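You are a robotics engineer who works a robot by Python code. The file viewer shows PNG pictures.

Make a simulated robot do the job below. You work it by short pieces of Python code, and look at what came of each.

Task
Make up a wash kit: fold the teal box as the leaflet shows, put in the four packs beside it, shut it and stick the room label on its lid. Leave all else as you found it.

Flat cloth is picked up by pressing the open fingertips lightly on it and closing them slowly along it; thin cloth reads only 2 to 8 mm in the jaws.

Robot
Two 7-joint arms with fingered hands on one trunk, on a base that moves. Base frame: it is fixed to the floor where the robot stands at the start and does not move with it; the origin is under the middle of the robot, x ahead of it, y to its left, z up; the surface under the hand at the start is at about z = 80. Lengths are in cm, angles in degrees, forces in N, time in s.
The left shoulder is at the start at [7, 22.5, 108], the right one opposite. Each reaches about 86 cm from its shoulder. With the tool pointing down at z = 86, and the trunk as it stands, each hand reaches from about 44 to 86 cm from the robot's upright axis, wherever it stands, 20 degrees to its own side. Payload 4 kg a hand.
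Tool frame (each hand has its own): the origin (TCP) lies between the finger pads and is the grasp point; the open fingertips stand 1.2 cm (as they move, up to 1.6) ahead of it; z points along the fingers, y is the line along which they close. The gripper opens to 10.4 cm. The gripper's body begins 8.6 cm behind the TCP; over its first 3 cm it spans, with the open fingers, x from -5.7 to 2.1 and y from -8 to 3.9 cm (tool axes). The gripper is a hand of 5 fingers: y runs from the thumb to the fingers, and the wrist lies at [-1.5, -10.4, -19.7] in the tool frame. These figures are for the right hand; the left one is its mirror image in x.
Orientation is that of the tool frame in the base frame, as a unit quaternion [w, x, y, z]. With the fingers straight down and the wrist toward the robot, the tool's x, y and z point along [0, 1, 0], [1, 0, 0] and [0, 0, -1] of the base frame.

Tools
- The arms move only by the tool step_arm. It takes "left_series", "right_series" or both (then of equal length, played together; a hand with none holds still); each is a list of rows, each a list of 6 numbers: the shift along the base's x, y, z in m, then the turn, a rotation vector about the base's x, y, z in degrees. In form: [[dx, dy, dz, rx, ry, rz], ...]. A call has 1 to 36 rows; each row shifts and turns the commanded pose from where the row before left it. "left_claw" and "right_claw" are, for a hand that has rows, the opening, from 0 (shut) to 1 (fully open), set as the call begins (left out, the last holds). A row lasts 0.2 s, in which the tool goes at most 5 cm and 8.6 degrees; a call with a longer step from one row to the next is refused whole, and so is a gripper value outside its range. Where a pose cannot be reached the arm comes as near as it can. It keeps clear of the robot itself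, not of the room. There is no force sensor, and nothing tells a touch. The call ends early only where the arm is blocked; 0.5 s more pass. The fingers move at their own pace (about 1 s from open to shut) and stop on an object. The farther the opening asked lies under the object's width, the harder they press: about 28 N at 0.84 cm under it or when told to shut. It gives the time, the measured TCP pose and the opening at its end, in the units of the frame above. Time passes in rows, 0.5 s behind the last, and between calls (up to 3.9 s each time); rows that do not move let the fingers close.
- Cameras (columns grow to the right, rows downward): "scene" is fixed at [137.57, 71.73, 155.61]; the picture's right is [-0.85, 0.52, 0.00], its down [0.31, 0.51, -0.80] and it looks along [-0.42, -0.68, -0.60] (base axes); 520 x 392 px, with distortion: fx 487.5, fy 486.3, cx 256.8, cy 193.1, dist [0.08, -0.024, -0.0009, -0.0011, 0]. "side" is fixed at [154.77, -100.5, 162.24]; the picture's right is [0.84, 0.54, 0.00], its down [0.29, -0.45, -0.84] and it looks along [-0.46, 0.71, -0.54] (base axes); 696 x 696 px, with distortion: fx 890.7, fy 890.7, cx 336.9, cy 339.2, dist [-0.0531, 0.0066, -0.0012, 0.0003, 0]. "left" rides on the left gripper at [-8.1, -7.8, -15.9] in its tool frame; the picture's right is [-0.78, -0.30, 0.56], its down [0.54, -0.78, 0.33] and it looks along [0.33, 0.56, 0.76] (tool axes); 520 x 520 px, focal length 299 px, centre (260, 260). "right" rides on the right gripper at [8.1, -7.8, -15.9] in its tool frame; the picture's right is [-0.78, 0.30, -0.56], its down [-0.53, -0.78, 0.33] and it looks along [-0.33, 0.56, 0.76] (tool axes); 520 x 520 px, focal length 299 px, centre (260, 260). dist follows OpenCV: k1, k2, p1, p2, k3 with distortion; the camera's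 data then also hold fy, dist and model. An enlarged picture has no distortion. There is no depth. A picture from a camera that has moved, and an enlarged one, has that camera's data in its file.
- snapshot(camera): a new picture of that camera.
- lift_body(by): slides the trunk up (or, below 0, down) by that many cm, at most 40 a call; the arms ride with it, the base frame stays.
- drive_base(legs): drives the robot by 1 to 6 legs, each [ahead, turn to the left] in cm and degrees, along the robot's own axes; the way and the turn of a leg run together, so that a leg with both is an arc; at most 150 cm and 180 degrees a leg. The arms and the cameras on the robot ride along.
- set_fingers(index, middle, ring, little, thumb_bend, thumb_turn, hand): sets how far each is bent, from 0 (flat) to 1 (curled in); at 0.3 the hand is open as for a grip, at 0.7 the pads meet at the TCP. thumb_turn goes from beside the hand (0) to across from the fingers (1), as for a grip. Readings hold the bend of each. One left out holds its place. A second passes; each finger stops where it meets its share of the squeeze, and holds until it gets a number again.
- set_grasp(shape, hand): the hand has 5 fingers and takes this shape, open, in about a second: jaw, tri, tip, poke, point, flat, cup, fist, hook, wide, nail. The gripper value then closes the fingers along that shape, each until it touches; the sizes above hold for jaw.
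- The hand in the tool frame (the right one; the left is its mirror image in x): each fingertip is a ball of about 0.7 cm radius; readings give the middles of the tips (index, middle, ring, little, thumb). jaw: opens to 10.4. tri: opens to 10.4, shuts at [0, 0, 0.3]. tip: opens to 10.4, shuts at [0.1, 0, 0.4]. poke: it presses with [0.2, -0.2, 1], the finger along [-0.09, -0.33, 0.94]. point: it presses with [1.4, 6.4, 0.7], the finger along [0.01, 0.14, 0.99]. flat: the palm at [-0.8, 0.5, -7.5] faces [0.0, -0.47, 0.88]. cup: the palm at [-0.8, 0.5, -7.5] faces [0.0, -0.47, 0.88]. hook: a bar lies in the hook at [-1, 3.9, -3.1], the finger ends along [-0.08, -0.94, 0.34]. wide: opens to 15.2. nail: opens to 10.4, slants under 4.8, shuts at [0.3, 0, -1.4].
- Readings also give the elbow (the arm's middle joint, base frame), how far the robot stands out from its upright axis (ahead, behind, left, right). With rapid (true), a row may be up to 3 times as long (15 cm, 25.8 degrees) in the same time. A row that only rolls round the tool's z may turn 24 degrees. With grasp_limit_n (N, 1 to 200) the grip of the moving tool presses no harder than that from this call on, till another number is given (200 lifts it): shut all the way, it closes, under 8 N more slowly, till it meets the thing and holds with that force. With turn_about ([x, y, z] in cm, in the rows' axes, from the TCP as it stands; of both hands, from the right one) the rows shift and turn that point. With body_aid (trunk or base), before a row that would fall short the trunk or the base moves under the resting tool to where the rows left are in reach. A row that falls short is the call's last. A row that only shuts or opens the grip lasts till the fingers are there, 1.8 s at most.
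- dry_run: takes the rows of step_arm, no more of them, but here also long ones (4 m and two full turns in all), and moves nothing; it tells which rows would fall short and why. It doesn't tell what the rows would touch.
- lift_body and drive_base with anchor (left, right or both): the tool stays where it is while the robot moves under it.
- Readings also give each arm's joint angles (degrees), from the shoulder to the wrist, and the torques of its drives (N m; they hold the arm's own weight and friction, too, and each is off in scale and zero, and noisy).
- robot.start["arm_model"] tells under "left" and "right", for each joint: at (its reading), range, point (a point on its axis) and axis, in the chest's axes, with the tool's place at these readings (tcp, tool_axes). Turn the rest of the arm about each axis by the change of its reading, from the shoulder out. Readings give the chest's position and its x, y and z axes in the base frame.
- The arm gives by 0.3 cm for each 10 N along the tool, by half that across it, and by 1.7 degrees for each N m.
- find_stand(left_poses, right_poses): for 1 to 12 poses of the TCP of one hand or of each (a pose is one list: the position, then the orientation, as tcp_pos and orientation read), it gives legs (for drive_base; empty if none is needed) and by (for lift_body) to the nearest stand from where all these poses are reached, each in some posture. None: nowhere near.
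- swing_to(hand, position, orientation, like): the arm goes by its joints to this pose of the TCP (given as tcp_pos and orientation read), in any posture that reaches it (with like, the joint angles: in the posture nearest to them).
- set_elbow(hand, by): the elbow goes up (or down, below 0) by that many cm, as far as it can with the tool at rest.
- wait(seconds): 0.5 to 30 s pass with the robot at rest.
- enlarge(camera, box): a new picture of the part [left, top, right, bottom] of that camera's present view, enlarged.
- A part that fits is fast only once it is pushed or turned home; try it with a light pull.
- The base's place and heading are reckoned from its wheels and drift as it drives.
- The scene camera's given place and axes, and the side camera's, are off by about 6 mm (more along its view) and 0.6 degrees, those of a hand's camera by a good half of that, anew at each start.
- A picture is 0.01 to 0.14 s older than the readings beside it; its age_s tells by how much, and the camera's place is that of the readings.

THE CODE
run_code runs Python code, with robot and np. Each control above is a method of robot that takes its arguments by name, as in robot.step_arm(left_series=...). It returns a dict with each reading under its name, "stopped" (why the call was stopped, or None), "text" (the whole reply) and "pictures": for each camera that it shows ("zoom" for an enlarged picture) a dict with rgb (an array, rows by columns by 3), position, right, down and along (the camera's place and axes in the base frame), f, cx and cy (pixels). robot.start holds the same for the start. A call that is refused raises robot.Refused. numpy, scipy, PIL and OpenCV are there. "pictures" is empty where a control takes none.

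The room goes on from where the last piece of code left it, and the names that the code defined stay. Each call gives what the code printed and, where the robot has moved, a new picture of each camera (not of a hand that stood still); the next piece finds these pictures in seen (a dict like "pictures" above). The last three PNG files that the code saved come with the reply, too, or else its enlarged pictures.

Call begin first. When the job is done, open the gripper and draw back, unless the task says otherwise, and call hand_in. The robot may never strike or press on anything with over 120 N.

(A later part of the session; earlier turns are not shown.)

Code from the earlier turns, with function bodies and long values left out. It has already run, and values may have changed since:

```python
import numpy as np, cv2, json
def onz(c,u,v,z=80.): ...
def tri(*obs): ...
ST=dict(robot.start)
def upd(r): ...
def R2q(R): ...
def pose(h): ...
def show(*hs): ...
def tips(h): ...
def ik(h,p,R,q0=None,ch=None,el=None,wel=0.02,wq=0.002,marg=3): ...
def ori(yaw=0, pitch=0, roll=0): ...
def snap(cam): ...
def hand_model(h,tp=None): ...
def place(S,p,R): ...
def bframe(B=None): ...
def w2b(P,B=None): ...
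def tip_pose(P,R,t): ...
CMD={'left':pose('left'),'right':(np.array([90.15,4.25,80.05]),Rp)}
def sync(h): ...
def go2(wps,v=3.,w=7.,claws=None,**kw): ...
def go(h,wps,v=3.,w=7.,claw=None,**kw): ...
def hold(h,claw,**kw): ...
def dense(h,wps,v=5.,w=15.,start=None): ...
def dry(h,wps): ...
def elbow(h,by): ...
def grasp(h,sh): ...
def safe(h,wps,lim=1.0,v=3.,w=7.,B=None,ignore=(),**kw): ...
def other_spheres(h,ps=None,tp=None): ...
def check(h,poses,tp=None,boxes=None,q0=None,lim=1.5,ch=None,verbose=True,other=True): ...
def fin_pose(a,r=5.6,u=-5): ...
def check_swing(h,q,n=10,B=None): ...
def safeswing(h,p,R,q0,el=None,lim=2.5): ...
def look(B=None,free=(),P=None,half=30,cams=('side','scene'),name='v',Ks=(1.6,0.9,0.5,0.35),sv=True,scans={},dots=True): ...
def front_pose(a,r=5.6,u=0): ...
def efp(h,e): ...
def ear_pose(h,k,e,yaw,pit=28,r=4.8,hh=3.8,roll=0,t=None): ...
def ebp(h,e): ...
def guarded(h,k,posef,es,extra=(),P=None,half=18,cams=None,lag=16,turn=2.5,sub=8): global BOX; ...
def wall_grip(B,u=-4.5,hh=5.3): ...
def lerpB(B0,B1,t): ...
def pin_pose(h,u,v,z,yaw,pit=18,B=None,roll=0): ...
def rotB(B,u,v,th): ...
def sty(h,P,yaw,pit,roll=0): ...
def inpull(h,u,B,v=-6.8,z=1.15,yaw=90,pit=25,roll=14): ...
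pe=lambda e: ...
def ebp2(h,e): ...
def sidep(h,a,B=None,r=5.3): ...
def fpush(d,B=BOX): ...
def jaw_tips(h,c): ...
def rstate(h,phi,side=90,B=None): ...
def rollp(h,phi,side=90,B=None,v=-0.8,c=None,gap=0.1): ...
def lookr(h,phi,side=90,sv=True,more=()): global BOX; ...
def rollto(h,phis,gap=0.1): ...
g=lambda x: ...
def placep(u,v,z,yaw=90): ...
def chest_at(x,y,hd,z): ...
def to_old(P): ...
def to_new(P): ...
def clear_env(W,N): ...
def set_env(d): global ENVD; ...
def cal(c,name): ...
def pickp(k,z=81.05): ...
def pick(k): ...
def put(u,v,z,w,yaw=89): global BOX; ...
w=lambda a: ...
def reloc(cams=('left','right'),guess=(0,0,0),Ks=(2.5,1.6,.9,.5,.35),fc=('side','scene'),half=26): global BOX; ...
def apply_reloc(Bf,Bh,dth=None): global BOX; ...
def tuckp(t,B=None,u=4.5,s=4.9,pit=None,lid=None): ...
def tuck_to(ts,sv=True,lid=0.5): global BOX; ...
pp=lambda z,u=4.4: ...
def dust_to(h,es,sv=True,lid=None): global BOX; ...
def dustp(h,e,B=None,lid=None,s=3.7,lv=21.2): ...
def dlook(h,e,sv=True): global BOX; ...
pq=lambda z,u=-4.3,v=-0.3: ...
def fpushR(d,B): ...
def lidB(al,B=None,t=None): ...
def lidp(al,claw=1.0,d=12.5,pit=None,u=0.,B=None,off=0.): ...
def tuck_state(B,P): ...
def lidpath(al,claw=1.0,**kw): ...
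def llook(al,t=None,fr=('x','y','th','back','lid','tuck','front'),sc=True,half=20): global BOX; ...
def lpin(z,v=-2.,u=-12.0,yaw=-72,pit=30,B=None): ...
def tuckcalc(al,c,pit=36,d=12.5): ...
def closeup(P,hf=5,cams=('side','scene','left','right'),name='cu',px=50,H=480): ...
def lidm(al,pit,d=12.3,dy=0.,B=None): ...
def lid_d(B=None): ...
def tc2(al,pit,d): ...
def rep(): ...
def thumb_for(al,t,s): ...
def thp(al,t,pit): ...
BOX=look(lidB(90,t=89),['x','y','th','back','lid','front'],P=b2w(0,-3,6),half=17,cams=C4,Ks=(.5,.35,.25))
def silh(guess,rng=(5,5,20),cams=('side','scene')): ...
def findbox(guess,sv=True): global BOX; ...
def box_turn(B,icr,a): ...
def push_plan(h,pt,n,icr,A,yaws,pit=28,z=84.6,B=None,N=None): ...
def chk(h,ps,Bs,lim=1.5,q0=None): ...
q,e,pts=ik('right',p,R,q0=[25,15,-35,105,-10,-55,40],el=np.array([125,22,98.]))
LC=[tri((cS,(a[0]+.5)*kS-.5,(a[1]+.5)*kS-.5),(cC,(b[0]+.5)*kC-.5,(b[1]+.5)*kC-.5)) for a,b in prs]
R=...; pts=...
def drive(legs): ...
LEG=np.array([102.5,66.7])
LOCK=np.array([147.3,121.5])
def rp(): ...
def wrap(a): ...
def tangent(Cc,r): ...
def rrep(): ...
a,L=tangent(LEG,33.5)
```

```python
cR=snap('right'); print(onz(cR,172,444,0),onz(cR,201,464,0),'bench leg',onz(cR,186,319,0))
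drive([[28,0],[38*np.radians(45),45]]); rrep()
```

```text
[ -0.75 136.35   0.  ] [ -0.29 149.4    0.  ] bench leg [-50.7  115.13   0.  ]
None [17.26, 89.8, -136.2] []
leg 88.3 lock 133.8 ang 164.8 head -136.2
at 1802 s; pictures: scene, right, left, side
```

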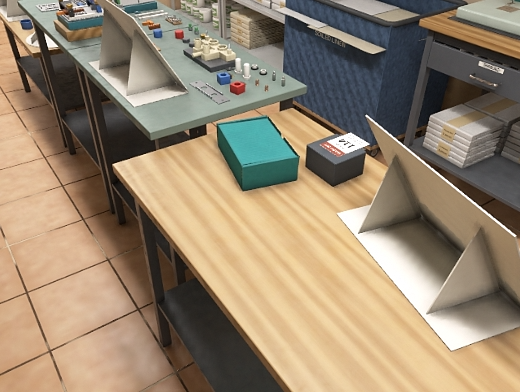

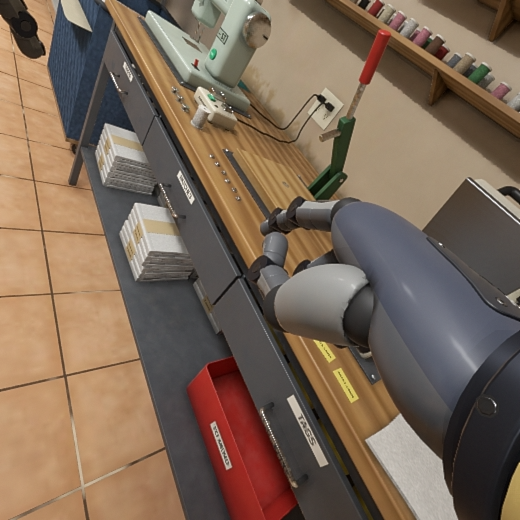

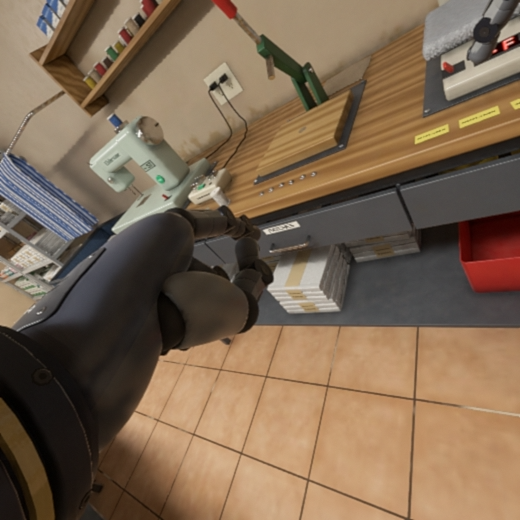

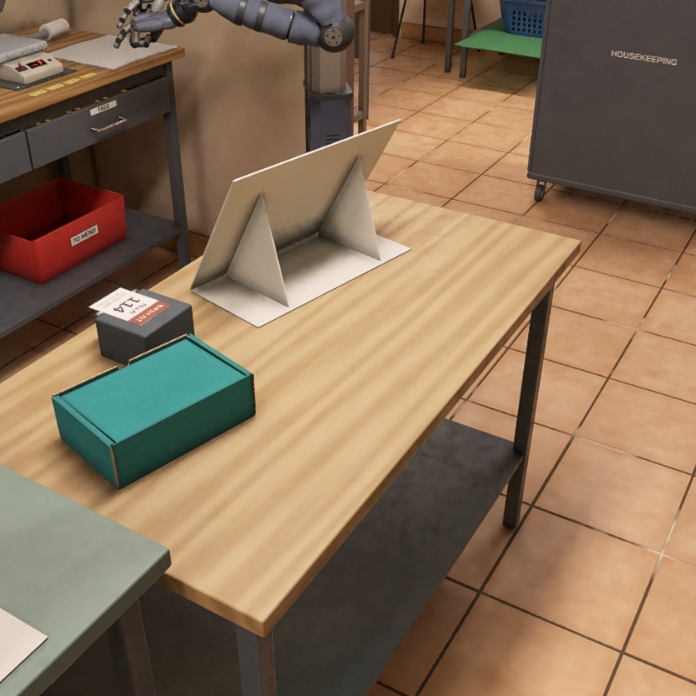

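```python
drive([[44*np.radians(45),45]]); p,h=rp()
tg=np.array([0,-14.]); d=tg-p; a=wrap(np.degrees(np.arctan2(d[1],d[0]))-h); print(a)
if abs(a)>1.5: drive([[0,a]])
drive([[np.linalg.norm(d),0]]);
```

```text
None [4.21, 60.26, -89.8] []
-3.4447791817237032
None [4.82, 59.86, -93.5] []
None [0.43, -15.56, -93.3] []
at 1810 s; pictures: scene, right, left, side
```

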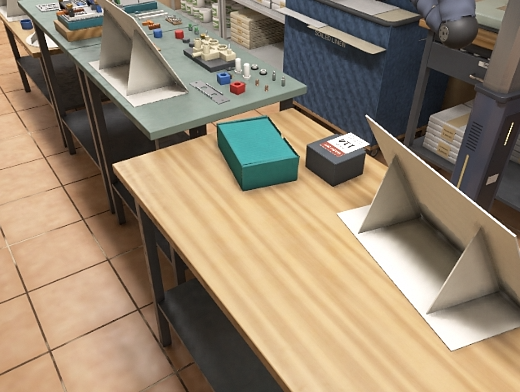

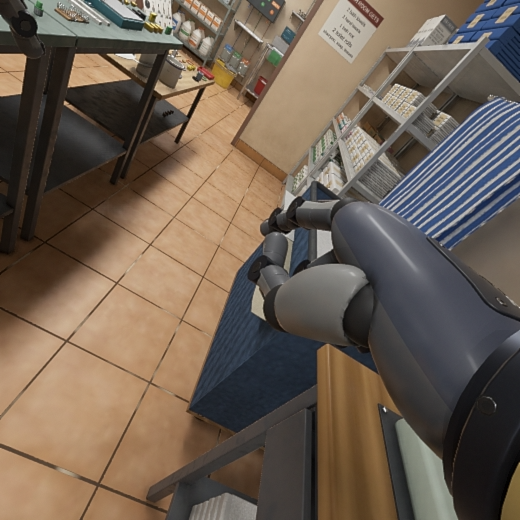

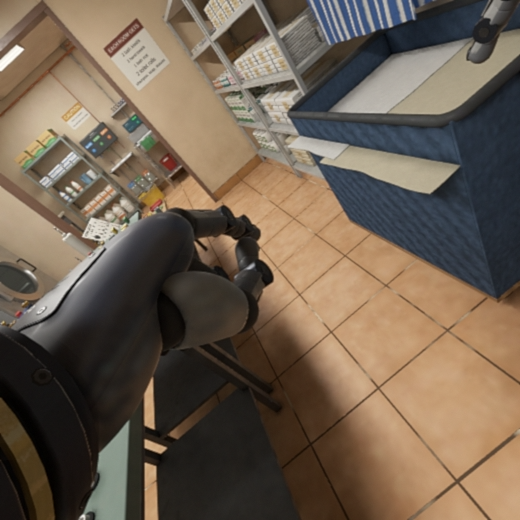

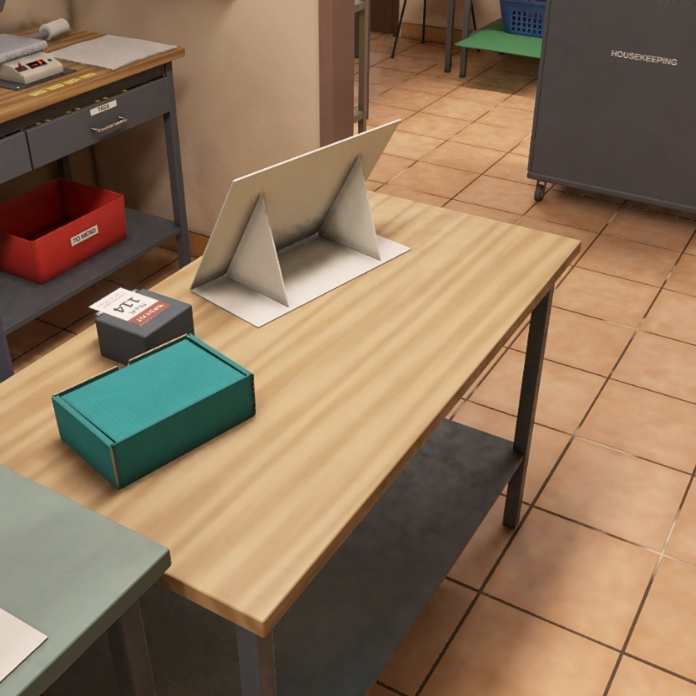

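```python
drive([[0,95]]); show()
```

```text
None [0.8, -15.24, 2.6] []
left [ 36.46  -1.62 105.03] z [ 0.34 -0.12 -0.93] y [ 0.93 -0.12  0.36] w 0.0 J [-32.5, 3.8, -12.4, 140.8, -0.5, -50.2, 1.1] el [-9.65, 8.4, 111.78]
right [ 37.44 -26.29 105.17] z [ 0.33  0.15 -0.93] y [0.91 0.2  0.36] w 9.6 J [-32.9, 3.0, -12.1, 140.8, -0.4, -49.8, 0.5] el [-7.41, -39.81, 111.96]
at 1814 s; pictures: scene, right, left, side
```

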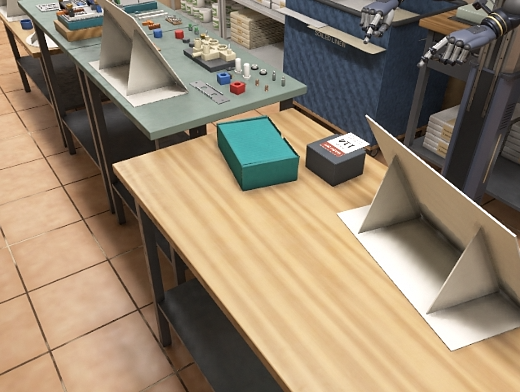

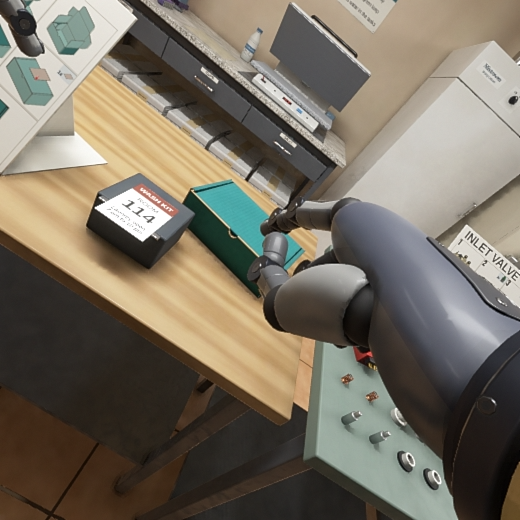

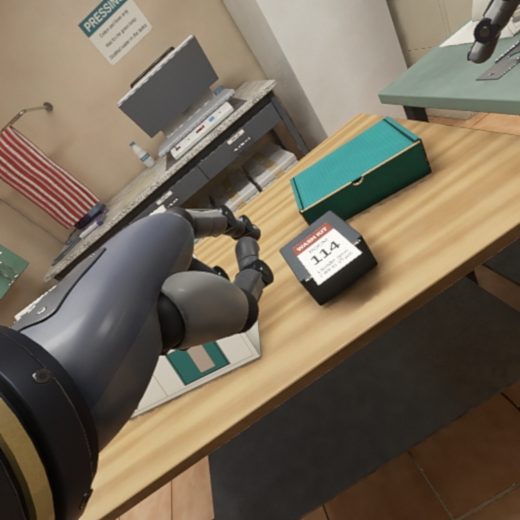

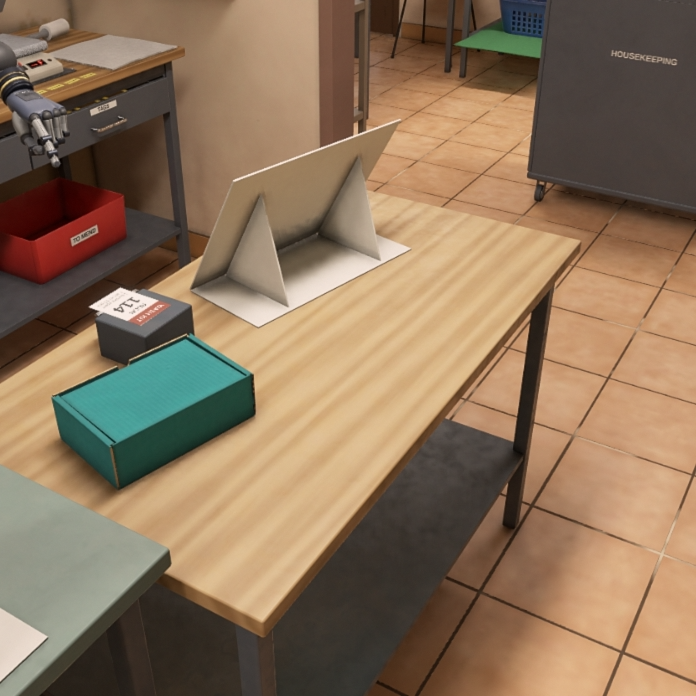

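```python
cL,cR=snap('left'),snap('right')
LH=[tri((cL,*a),(cR,*b)) for a,b in [((292,250),(143,184)),((325,225),(180,211)),((355,257),(141,243)),((317,286),(97,208))]]
print(LH); dg=np.mean([l[0] for l in LH],0)-np.mean([l[0] for l in LC],0); print(dg)
LC_old=np.array([to_old(l[0]) for l in LC])
Bf,Bh=reloc(guess=(dg[0],dg[1],0))
```

```text
[(array([66.48, -3.59, 86.98]), [0.18, 0.18]), (array([ 67.5 , -10.96,  86.52]), [0.23, 0.23]), (array([ 56.91, -11.13,  85.37]), [0.1, 0.1]), (array([55.39, -3.96, 86.69]), [0.17, 0.17])]
[ 7.04  1.7  -0.88]
fit {'x': 73.9, 'y': -24.03, 'th': 347.27} n {} med 0.057
fit {'x': 80.31, 'y': -22.41, 'th': 348.4} n {} med 0.056
fit {'x': 80.32, 'y': -22.13, 'th': 348.86} n {} med 0.053
fit {'x': 80.29, 'y': -22.33, 'th': 348.8} n {} med 0.067
at 1814 s; pictures: v.png
```

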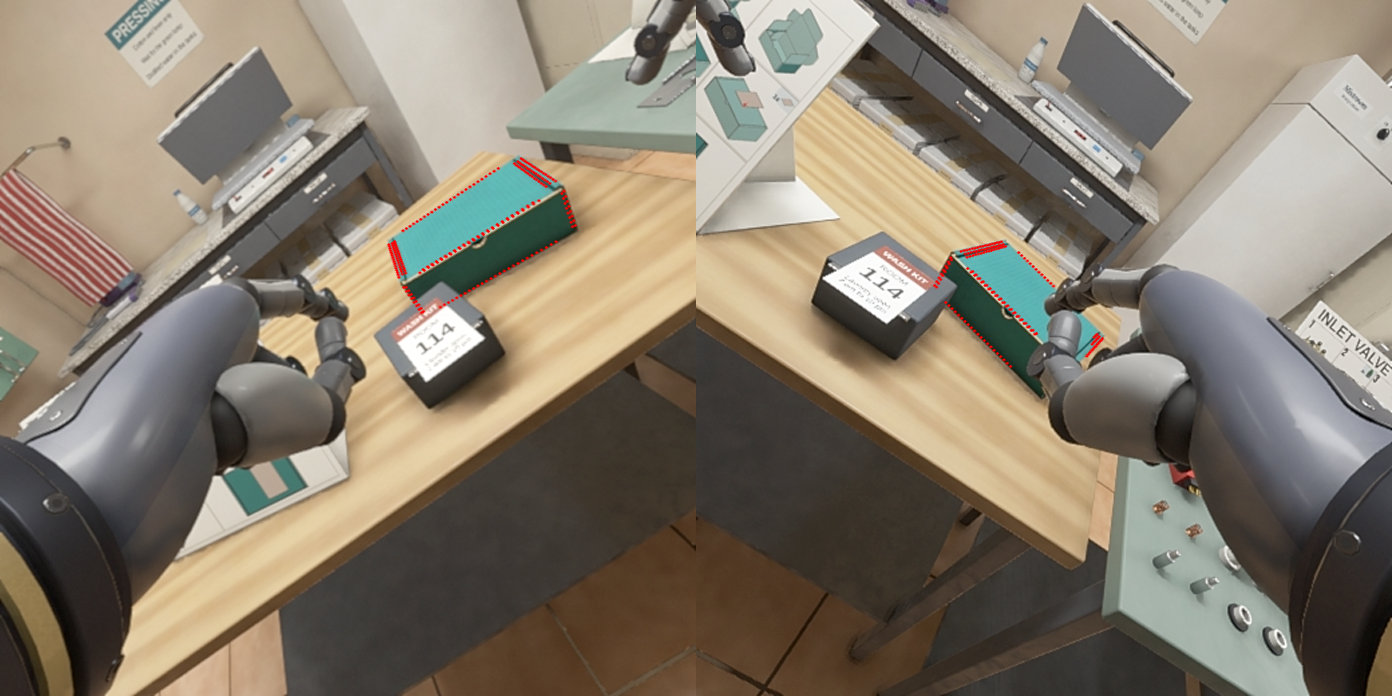

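```python
apply_reloc(Bf,Bh)
drive([[11,0]])
r=upd(robot.lift_body(by=-6)); sync('left'); sync('right'); show(); print(ST['chest position'])
print([round(v[0],1) for v in (clear_env(place(hand_model(h)[0],*pose(h)),hand_model(h)[1])['disp'] for h in('left','right'))])
Bf,Bh=reloc()
```

```text
ENVD [7.51 2.55 1.69]
None [11.15, -14.55, 2.8] []
left [47.08 -1.1  99.05] z [ 0.34 -0.12 -0.93] y [ 0.93 -0.13  0.36] w 0.0 J [-32.6, 3.7, -12.3, 140.4, -0.4, -49.7, 0.8] el [1.04, 8.99, 106.4]
right [ 48.09 -25.73  99.18] z [ 0.34  0.15 -0.93] y [0.91 0.2  0.36] w 9.6 J [-33.1, 3.2, -12.1, 140.4, -0.4, -49.1, 0.7] el [2.75, -38.78, 106.51]
[11.15, -15.05, 134.97]
[12.8, 15.7]
fit {'x': 80.29, 'y': -22.33, 'th': 348.8} n {} med 0.058
fit {'x': 79.8, 'y': -22.34, 'th': 348.54} n {} med 0.049
fit {'x': 79.94, 'y': -22.01, 'th': 350.07} n {} med 0.062
fit {'x': 79.75, 'y': -22.24, 'th': 349.39} n {} med 0.061
at 1817 s; pictures: scene, right, left, side, v.png
```

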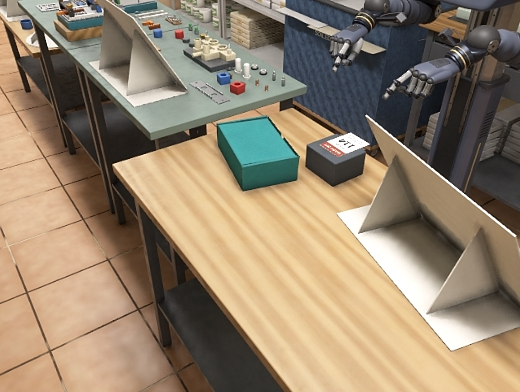

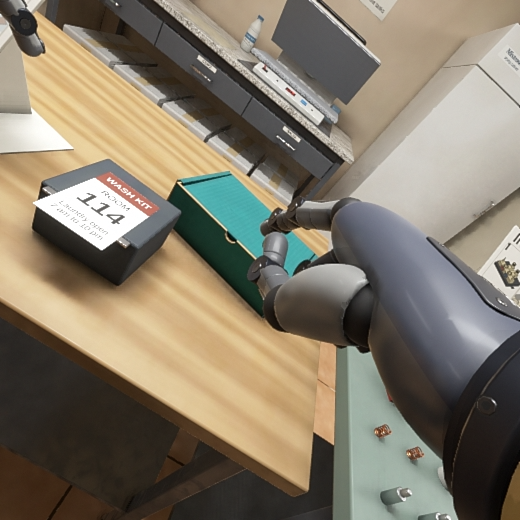

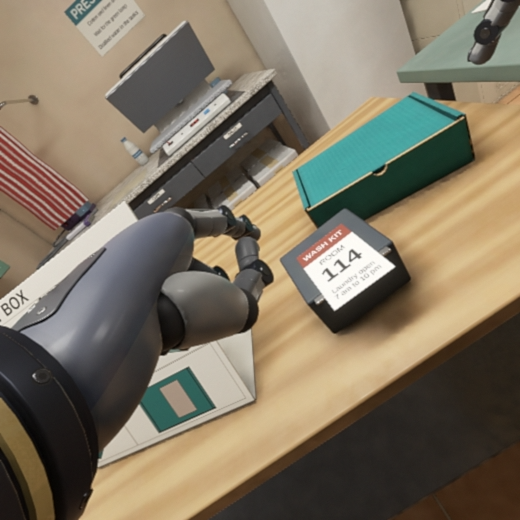

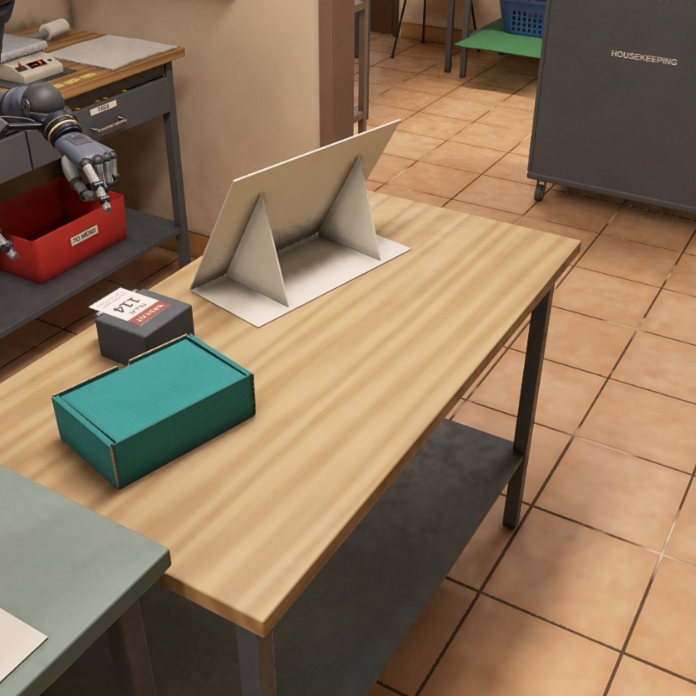

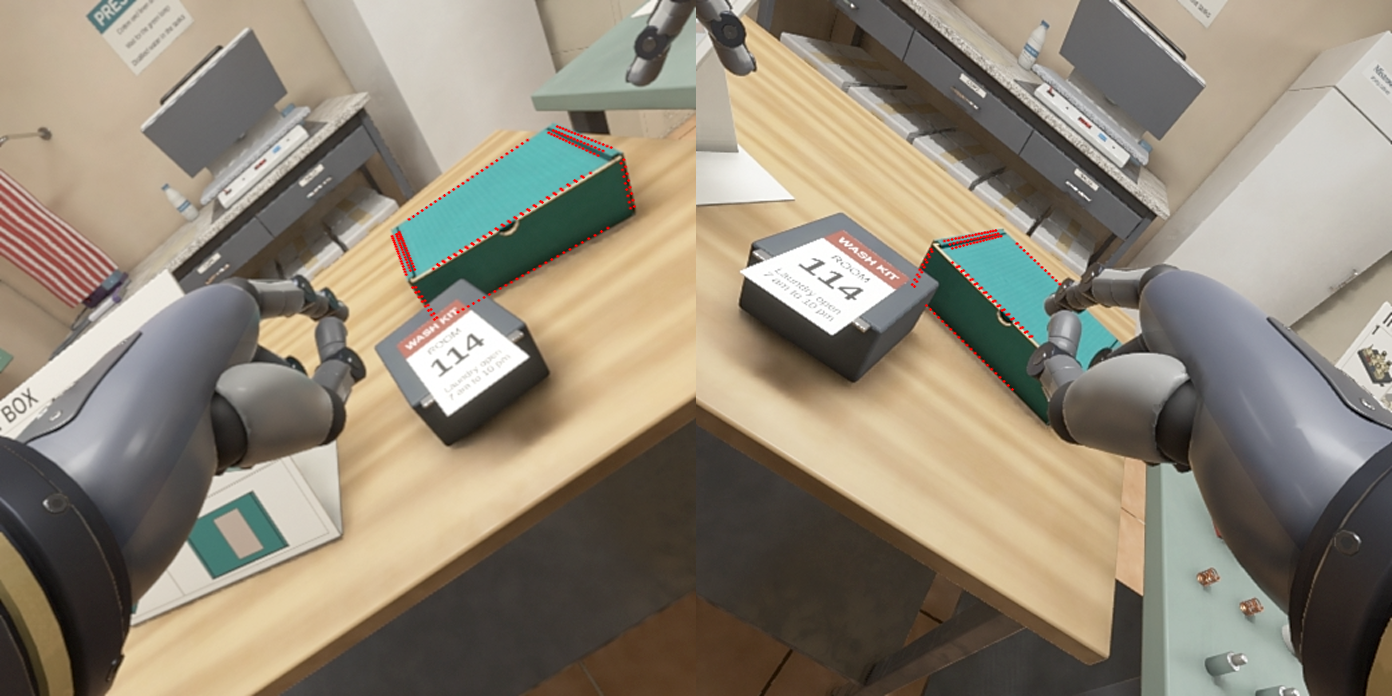

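```python
apply_reloc(Bf,Bh,dth=0.2)
def oris(yaw=0,pit=0,roll=0): return ori(yaw+180,pit,roll)
ap,ps,Bs=push_plan('right',(10.5,-8.9),(0,1),(-13,0),15.5,(180-2,180+6),pit=22,z=85.0)
res=chk('right',ap+ps,[BOX]*2+Bs,lim=3); print(Bs[-1]['x'],Bs[-1]['y'])
assert all(e<0.3 for q,e,c in res)
safe('right',ap[:1],ignore=('packs',)); go('right',ap[1:],v=2); go('right',ps,v=0.6,w=3); show('right')
findbox(Bs[-1]); print(w2b(tips('right')[0],BOX))
```

```text
ENVD [6.9  2.72 1.89]
[ 61.2 -31.6  88.6] e0.0 [-14  -6  -2 108 -12 -36   7] {}
[ 61.9 -31.8  82.6] e0.0 [-12  -6   0  95 -14 -25   8] {'front': (1.51, 'index3'), 'lid': (2.85, 'index3'), 'sideP': (2.19, 'index3')}
[ 63.1 -32.   82.6] e0.0 [-10  -6   1  94 -13 -25   8] {'front': (0.31, 'index3'), 'lid': (1.98, 'index3'), 'sideP': (1.33, 'index3'), 'topP': (2.24, 'index3')}
[ 66.2 -34.   82.6] e0.0 [ -4   3  -3  89  -4 -26   8] {'front': (0.31, 'index3'), 'lid': (1.99, 'index3'), 'sideP': (1.33, 'index3'), 'topP': (2.26, 'index3')}
[ 69.5 -35.6  82.6] e0.0 [  2  11  -8  83   6 -24   6] {'front': (0.3, 'index3'), 'lid': (1.99, 'index3'), 'sideP': (1.34, 'index3'), 'topP': (2.28, 'index3')}
83.25041563581904 -22.44015674036227
right [ 69.52 -35.61  82.6 ] z [ 0.37  0.04 -0.93] y [0.92 0.1  0.37] w 0.04 J [5.7, 24.1, -25.0, 83.4, -9.6, -25.6, 40.4] el [24.58, -49.51, 104.5]
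silh 83.39 -22.59 364.19
fit {'x': 83.57, 'y': -22.62, 'th': 364.46} n {} med 0.045
[10.24 -9.34  4.95]
at 1824 s; pictures: scene, right, side, v.png
```

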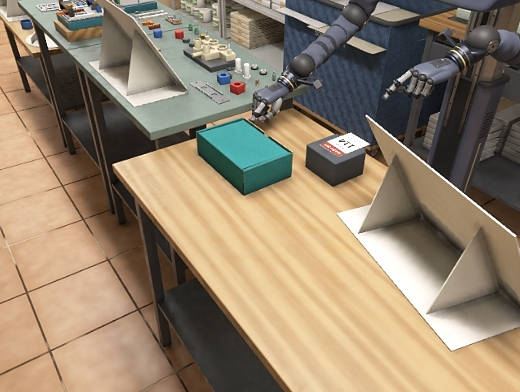

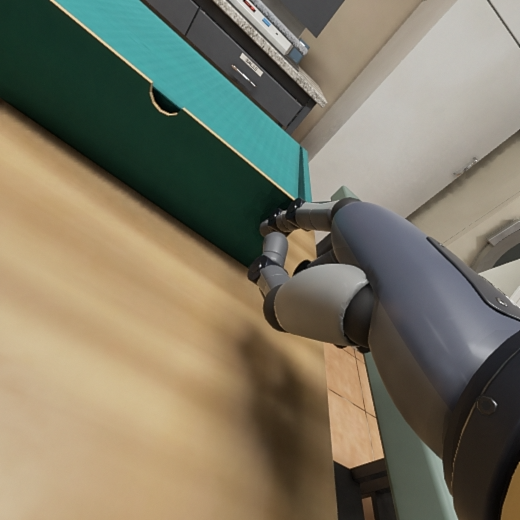

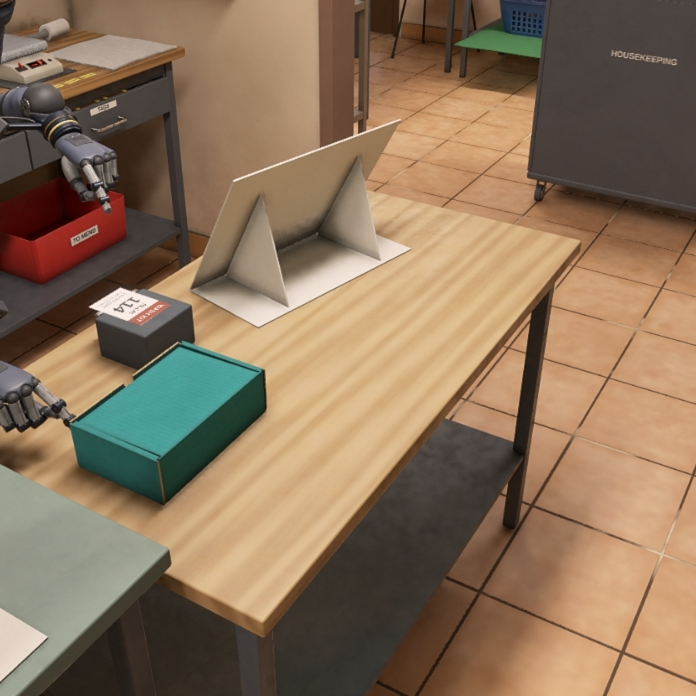

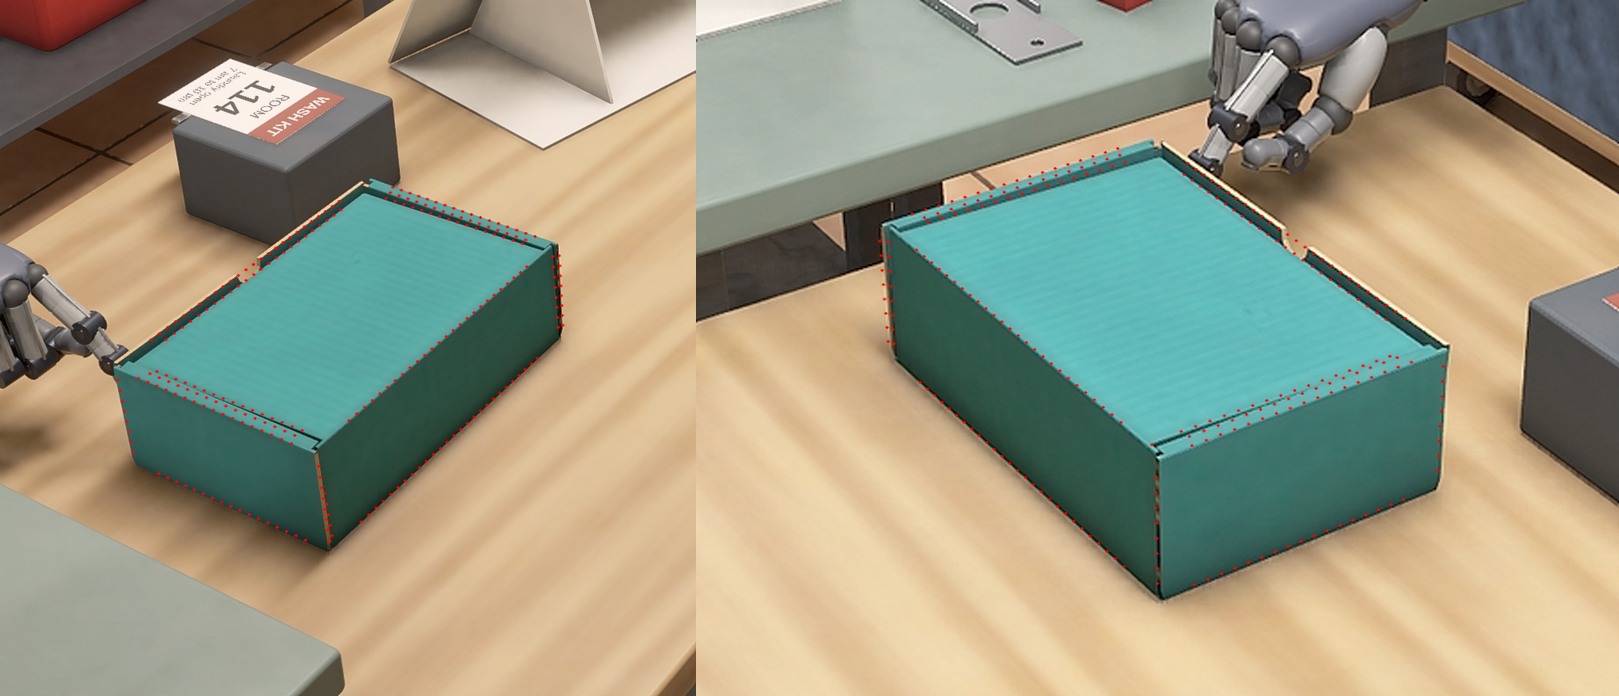

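```python
M=bframe(BOX)[1]; p=CMD['right'][0]
safe('right',[(p-M[:,1]*2,None),(p-M[:,1]*4+[0,0,11],None),(np.array([64,-29,96.]),oris(50,28))],lim=-0.3,ignore=('packs',)); show('right')
LB=np.array([to_new(p) for p in LC_old]); print(LB)
grasp('left','tri'); sync('left'); hold('left',0.4); print(ST['left_fingertips'],ST['left_grip_width'])
Lf=(LB[0]+LB[1])/2; Ln=(LB[2]+LB[3])/2; Ld=(Lf-Ln)/np.linalg.norm(Lf-Ln); Lyaw=np.degrees(np.arctan2(Ld[1],Ld[0])); print(Ln,Lyaw)
def pinch(depth,pit=75,dz=0.): 
    R=oris(Lyaw,pit); return tip_pose(Ln+Ld*depth+[0,0,dz],R,[0,-0.03,0.35])
wps=[(np.array([47,-4,95.]),oris(0,45)),pinch(-5),pinch(1.0)]
chk('left',dense('left',wps,4,12),None,lim=3);
```

```text
right [ 63.99 -29.02  96.09] z [ 0.3   0.36 -0.88] y [0.57 0.68 0.47] w 0.04 J [47.5, 60.1, -84.0, 102.1, 49.9, 0.2, 11.3] el [34.01, -64.02, 122.7]
[[ 65.36  -3.75  87.25]
 [ 65.88 -11.33  87.28]
 [ 54.51 -12.09  87.29]
 [ 53.99  -4.49  87.26]]
[[-0.88, 2.75, 0.42], [0.92, 2.74, 0.36], [2.49, -0.75, -5.6], [3.7, -0.87, -6.19], [0.05, -2.57, 0.28]] 3.91
[54.25 -8.29 87.28] 3.770317768813494
[47.1 -2.  97.7] e0.0 [-39  -1 -14 136  -8 -31   0] {}
[47.  -3.  96.4] e0.0 [-44  -8 -13 128 -12 -12  -2] {}
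[47. -4. 95.] e0.0 [-46 -14 -12 120 -14   6  -5] {}
[47.6 -5.5 92.5] e0.0 [-42 -17  -9 105 -13  27  -7] {}
[48.3 -7.1 89.9] e0.0 [-35 -18  -7  88 -11  47 -10] {}
[48.9 -8.6 87.4] e0.0 [-24 -18  -4  67  -9  68 -13] {}
[51.9 -8.4 87.4] e0.0 [-20 -18  -3  65  -9  66 -13] {'disp': (1.46, 'index3')}
[54.9 -8.2 87.4] e0.0 [-15 -18  -3  62  -9  64 -13] {'disp': (-1.21, 'thumb3')}
at 1830 s; pictures: scene, right, left, side
```

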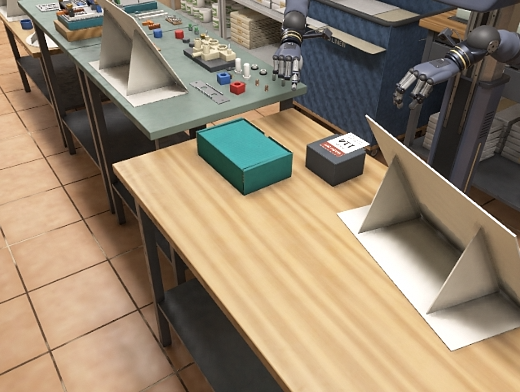

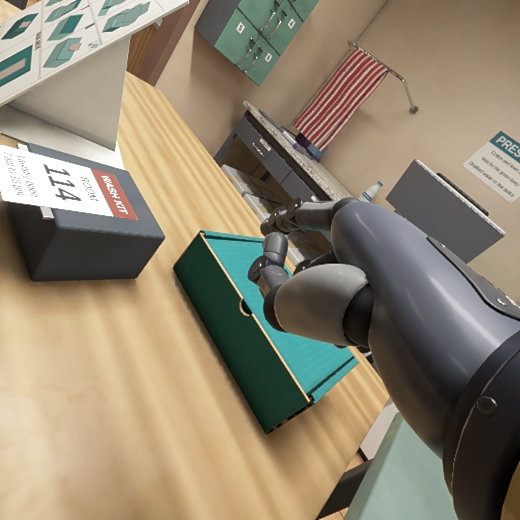

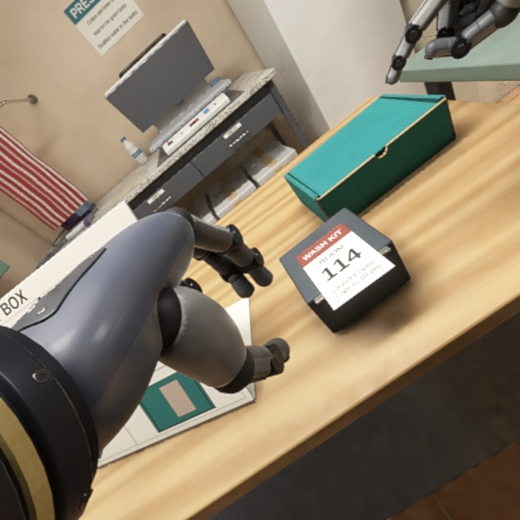

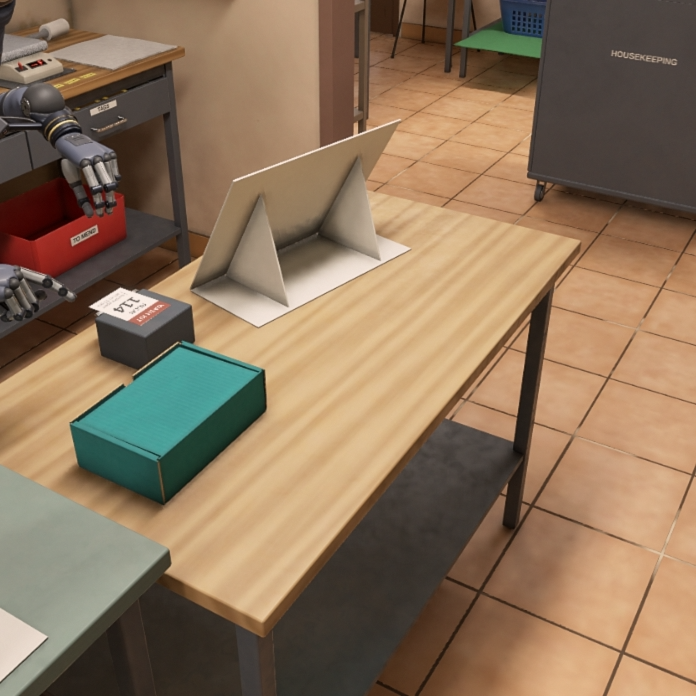

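```python
elbow('right',-16); sync('right'); show('right')
go2({'left':[(CMD['left'][0]+np.array([0,0,9.]),None)],'right':[(CMD['right'][0]+np.array([-8,-2,10.]),None)]})
r=upd(robot.lift_body(by=-9)); sync('left'); sync('right'); show(); print(ST['chest position'])
p,R=pinch(-7,70,dz=8)
q,e,pts=ik('left',p,R,q0=[-40,0,-12,100,0,35,0]); print(q.round(),e,pts[3],check_swing('left',q))
chk('left',[(p,R),pinch(-5),pinch(1.0)],None,lim=3,q0=q);
```

```text
right [ 63.9  -29.02  95.94] z [ 0.3   0.36 -0.88] y [0.57 0.67 0.47] w 0.04 J [46.9, 60.2, -83.2, 102.4, 52.5, -0.3, 8.5] el [33.78, -64.23, 122.27]
TXT ['left hand out of reach, approached as far as the arm can: row 2 (row 2: joint 4 at its end (1 is at the shoulder); short by 1.7 cm and 0.0 degrees)']
Traceback (most recent call last):
  File "code254", line 2, in <module>
    go2({'left':[(CMD['left'][0]+np.array([0,0,9.]),None)],'right':[(CMD['right'][0]+np.array([-8,-2,10.]),None)]})
    ~~~^^^^^^^^^^^^^^^^^^^^^^^^^^^^^^^^^^^^^^^^^^^^^^^^^^^^^^^^^^^^^^^^^^^^^^^^^^^^^^^^^^^^^^^^^^^^^^^^^^^^^^^^^^^^
  File "code36", line 28, in go2
    return run(rows,claws,**kw)
  File "code36", line 15, in run
    raise Short(str(t)+str(r['stopped']))
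Short: ['left hand out of reach, approached as far as the arm can: row 2 (row 2: joint 4 at its end (1 is at the shoulder); short by 1.7 cm and 0.0 degrees)']None
at 1833 s; pictures: scene, right, left, side
```

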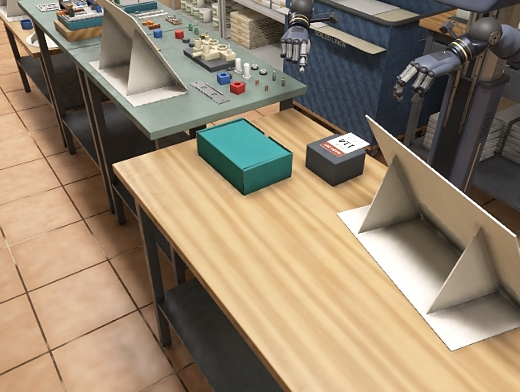

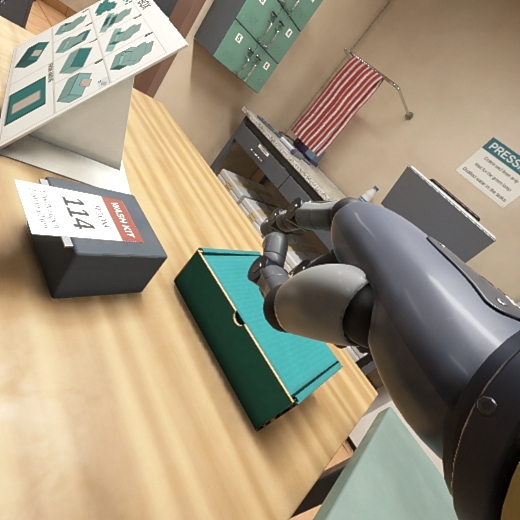

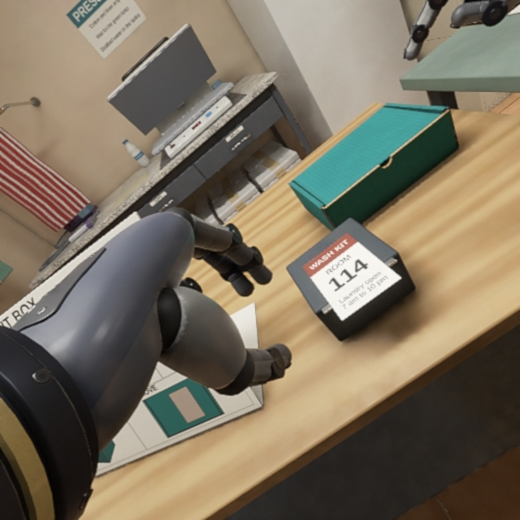

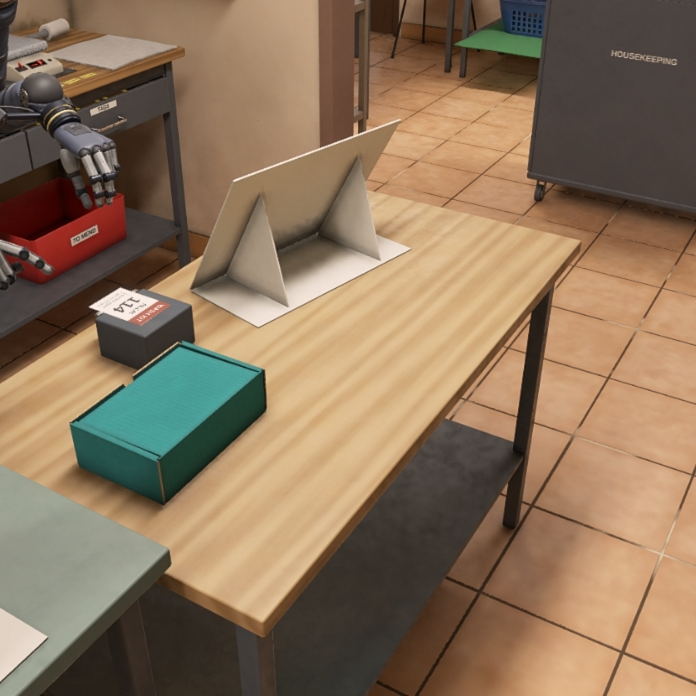

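```python
safe('right',[(np.array([60,-31,104.]),oris(42,15))],ignore=('packs',)); show('right')
elbow('right',-16); sync('right'); show('right')
p,R=pinch(-4,75,dz=17)
q,e,pts=ik('left',p,R,q0=[-40,0,-12,110,0,25,0]); print(q.round(),e,pts[3],check_swing('left',q))
ch=chest_at(11.15,-15.05,2.8,126)
res=check('left',[pinch(-4,75,dz=8),pinch(-4),pinch(1.0)],ch=ch,q0=q,lim=2)
```

```text
right [ 59.68 -31.06 104.04] z [ 0.19  0.18 -0.97] y [0.72 0.65 0.26] w 0.04 J [41.5, 67.7, -62.6, 123.2, 48.6, -34.0, 22.6] el [30.5, -66.29, 124.48]
right [ 59.85 -31.02 104.06] z [ 0.18  0.18 -0.97] y [0.72 0.65 0.26] w 0.04 J [6.1, 37.0, -10.1, 123.0, 51.7, -64.5, -10.1] el [25.03, -56.94, 108.18]
[-40. -18. -18. 110.  -8.  39. -18.] 0.0007034236338755159 [ -0.87  -3.47 109.37] {}
0 [49.9 -8.6 95.4] ik 0.0 [-39 -17 -18 108  -8  39 -18] el [ -1.  -4. 101.] {}
1 [49.9 -8.6 87.4] ik 0.0 [-33 -16 -13  91  -5  52 -17] el [ 2. -3. 98.] {}
2 [54.9 -8.2 87.4] ik 0.0 [-25 -17 -11  87  -5  48 -17] el [ 6. -3. 97.] {'disp': (-1.15, 'thumb3')}
at 1837 s; pictures: scene, right, side
```

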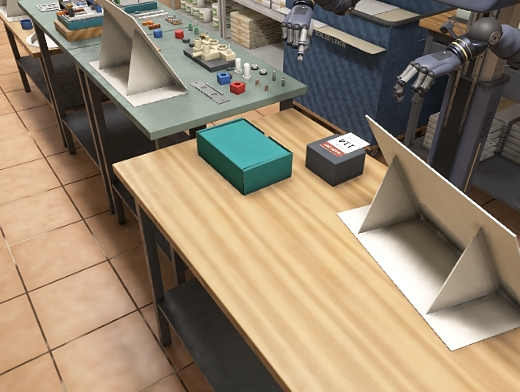

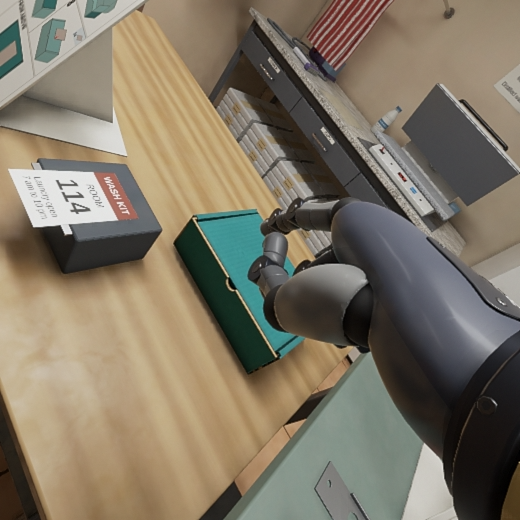

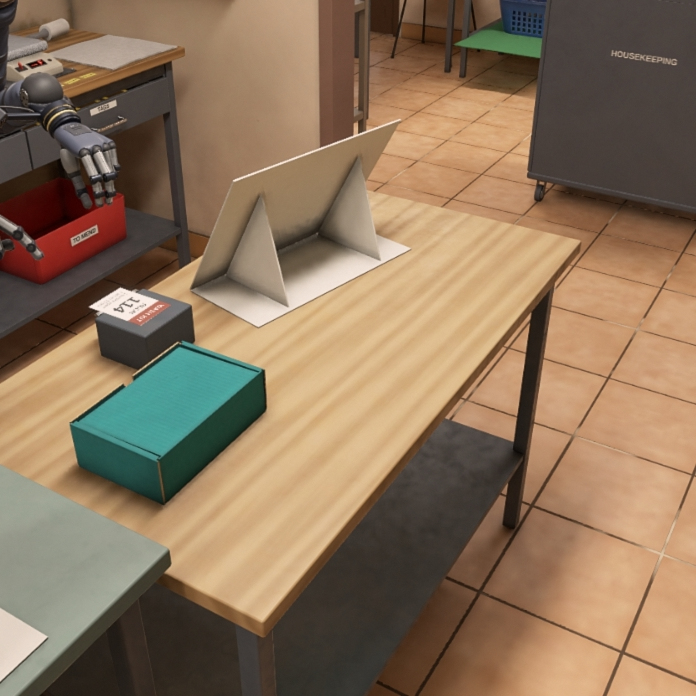

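```python
safeswing('left',p,R,q0=[-35,10,-25,110,30,45,-30],el=np.array([2,14,108.]))
r=upd(robot.lift_body(by=-9)); sync('left'); sync('right'); show(); print(ST['chest position'])
```

```text
swing [-27.   7. -39. 110.  43.  49. -60.] 0.0 [  3.87  10.26 104.44] {}
Traceback (most recent call last):
  File "code256", line 1, in <module>
    safeswing('left',p,R,q0=[-35,10,-25,110,30,45,-30],el=np.array([2,14,108.]))
    ~~~~~~~~~^^^^^^^^^^^^^^^^^^^^^^^^^^^^^^^^^^^^^^^^^^^^^^^^^^^^^^^^^^^^^^^^^^^
  File "code64", line 13, in safeswing
    swing(h,p,R,q);sync(h);show(h)
    ~~~~~^^^^^^^^^
  File "code16", line 7, in swing
    return upd(robot.swing_to(**a))
               ~~~~~~~~~~~~~~^^^^^
Refused: it found no way there; nothing moved
at 1837 s; pictures: scene, side
```

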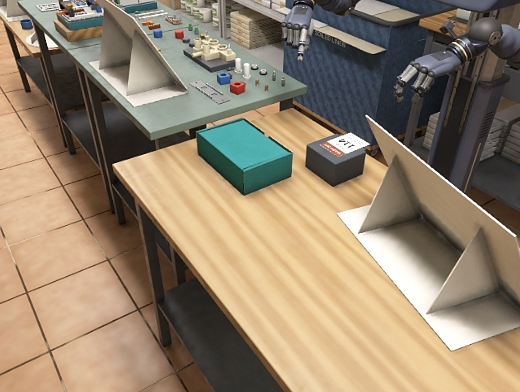

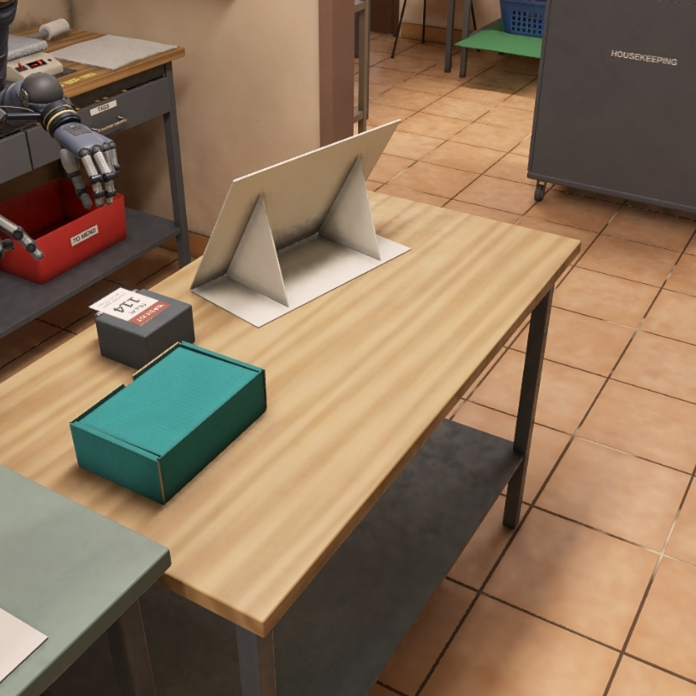

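```python
for nm,w_ in [('hi',[pinch(6,75,dz=17)]),('hi-4',[pinch(-4,75,dz=17)]),('pre',[pinch(6,75,dz=17),pinch(-3,75,dz=6),pinch(-3),pinch(1)])]:
    print(nm); dry('left',w_)
def P7(p,R): return [float(x) for x in p]+list(R2q(R))
r=robot.find_stand(left_poses=[P7(*pinch(-3)),P7(*pinch(1)),P7(*pinch(1,dz=6))]); print(r['text'][:400])
```

```text
hi
['every row is in reach']
hi-4
['every row is in reach']
pre
['every row is in reach']
legs: []
by: -10.0
at 1837 s; pictures: scene, side
```

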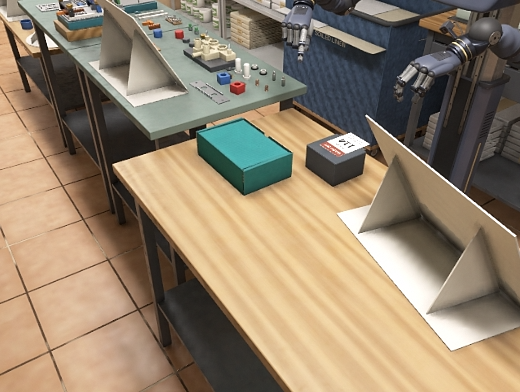

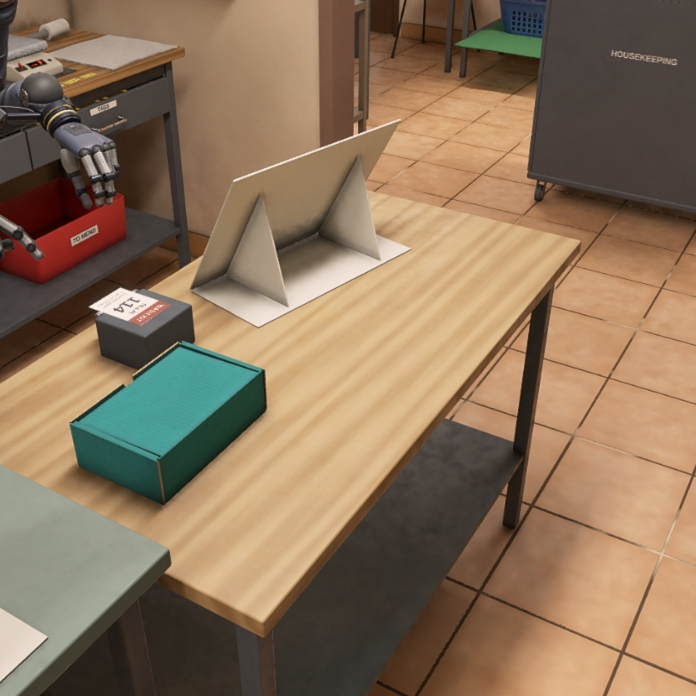

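```python
safe('left',[pinch(4,75,dz=17)],v=2,w=4,ignore=('packs',)); show('left')
r=upd(robot.lift_body(by=-8)); sync('left'); sync('right'); show(); print(ST['chest position'])
```

```text
left [ 57.84  -7.98 104.53] z [ 0.96  0.07 -0.26] y [0.26 0.02 0.97] w 4.06 J [-8.2, 12.7, -45.5, 103.6, -116.8, -52.5, 110.0] el [13.59, 13.44, 101.91]
left [57.66 -8.05 96.45] z [ 0.96  0.07 -0.26] y [0.26 0.02 0.97] w 4.06 J [-8.6, 12.4, -45.1, 103.4, -117.2, -52.0, 110.4] el [13.52, 13.08, 94.29]
right [ 59.8  -30.97  96.09] z [ 0.19  0.18 -0.97] y [0.72 0.65 0.26] w 0.04 J [5.8, 36.4, -9.6, 123.2, 51.5, -65.0, -10.5] el [24.42, -56.2, 100.07]
[11.16, -14.9, 126.55]
at 1843 s; pictures: scene, right, left, side
```

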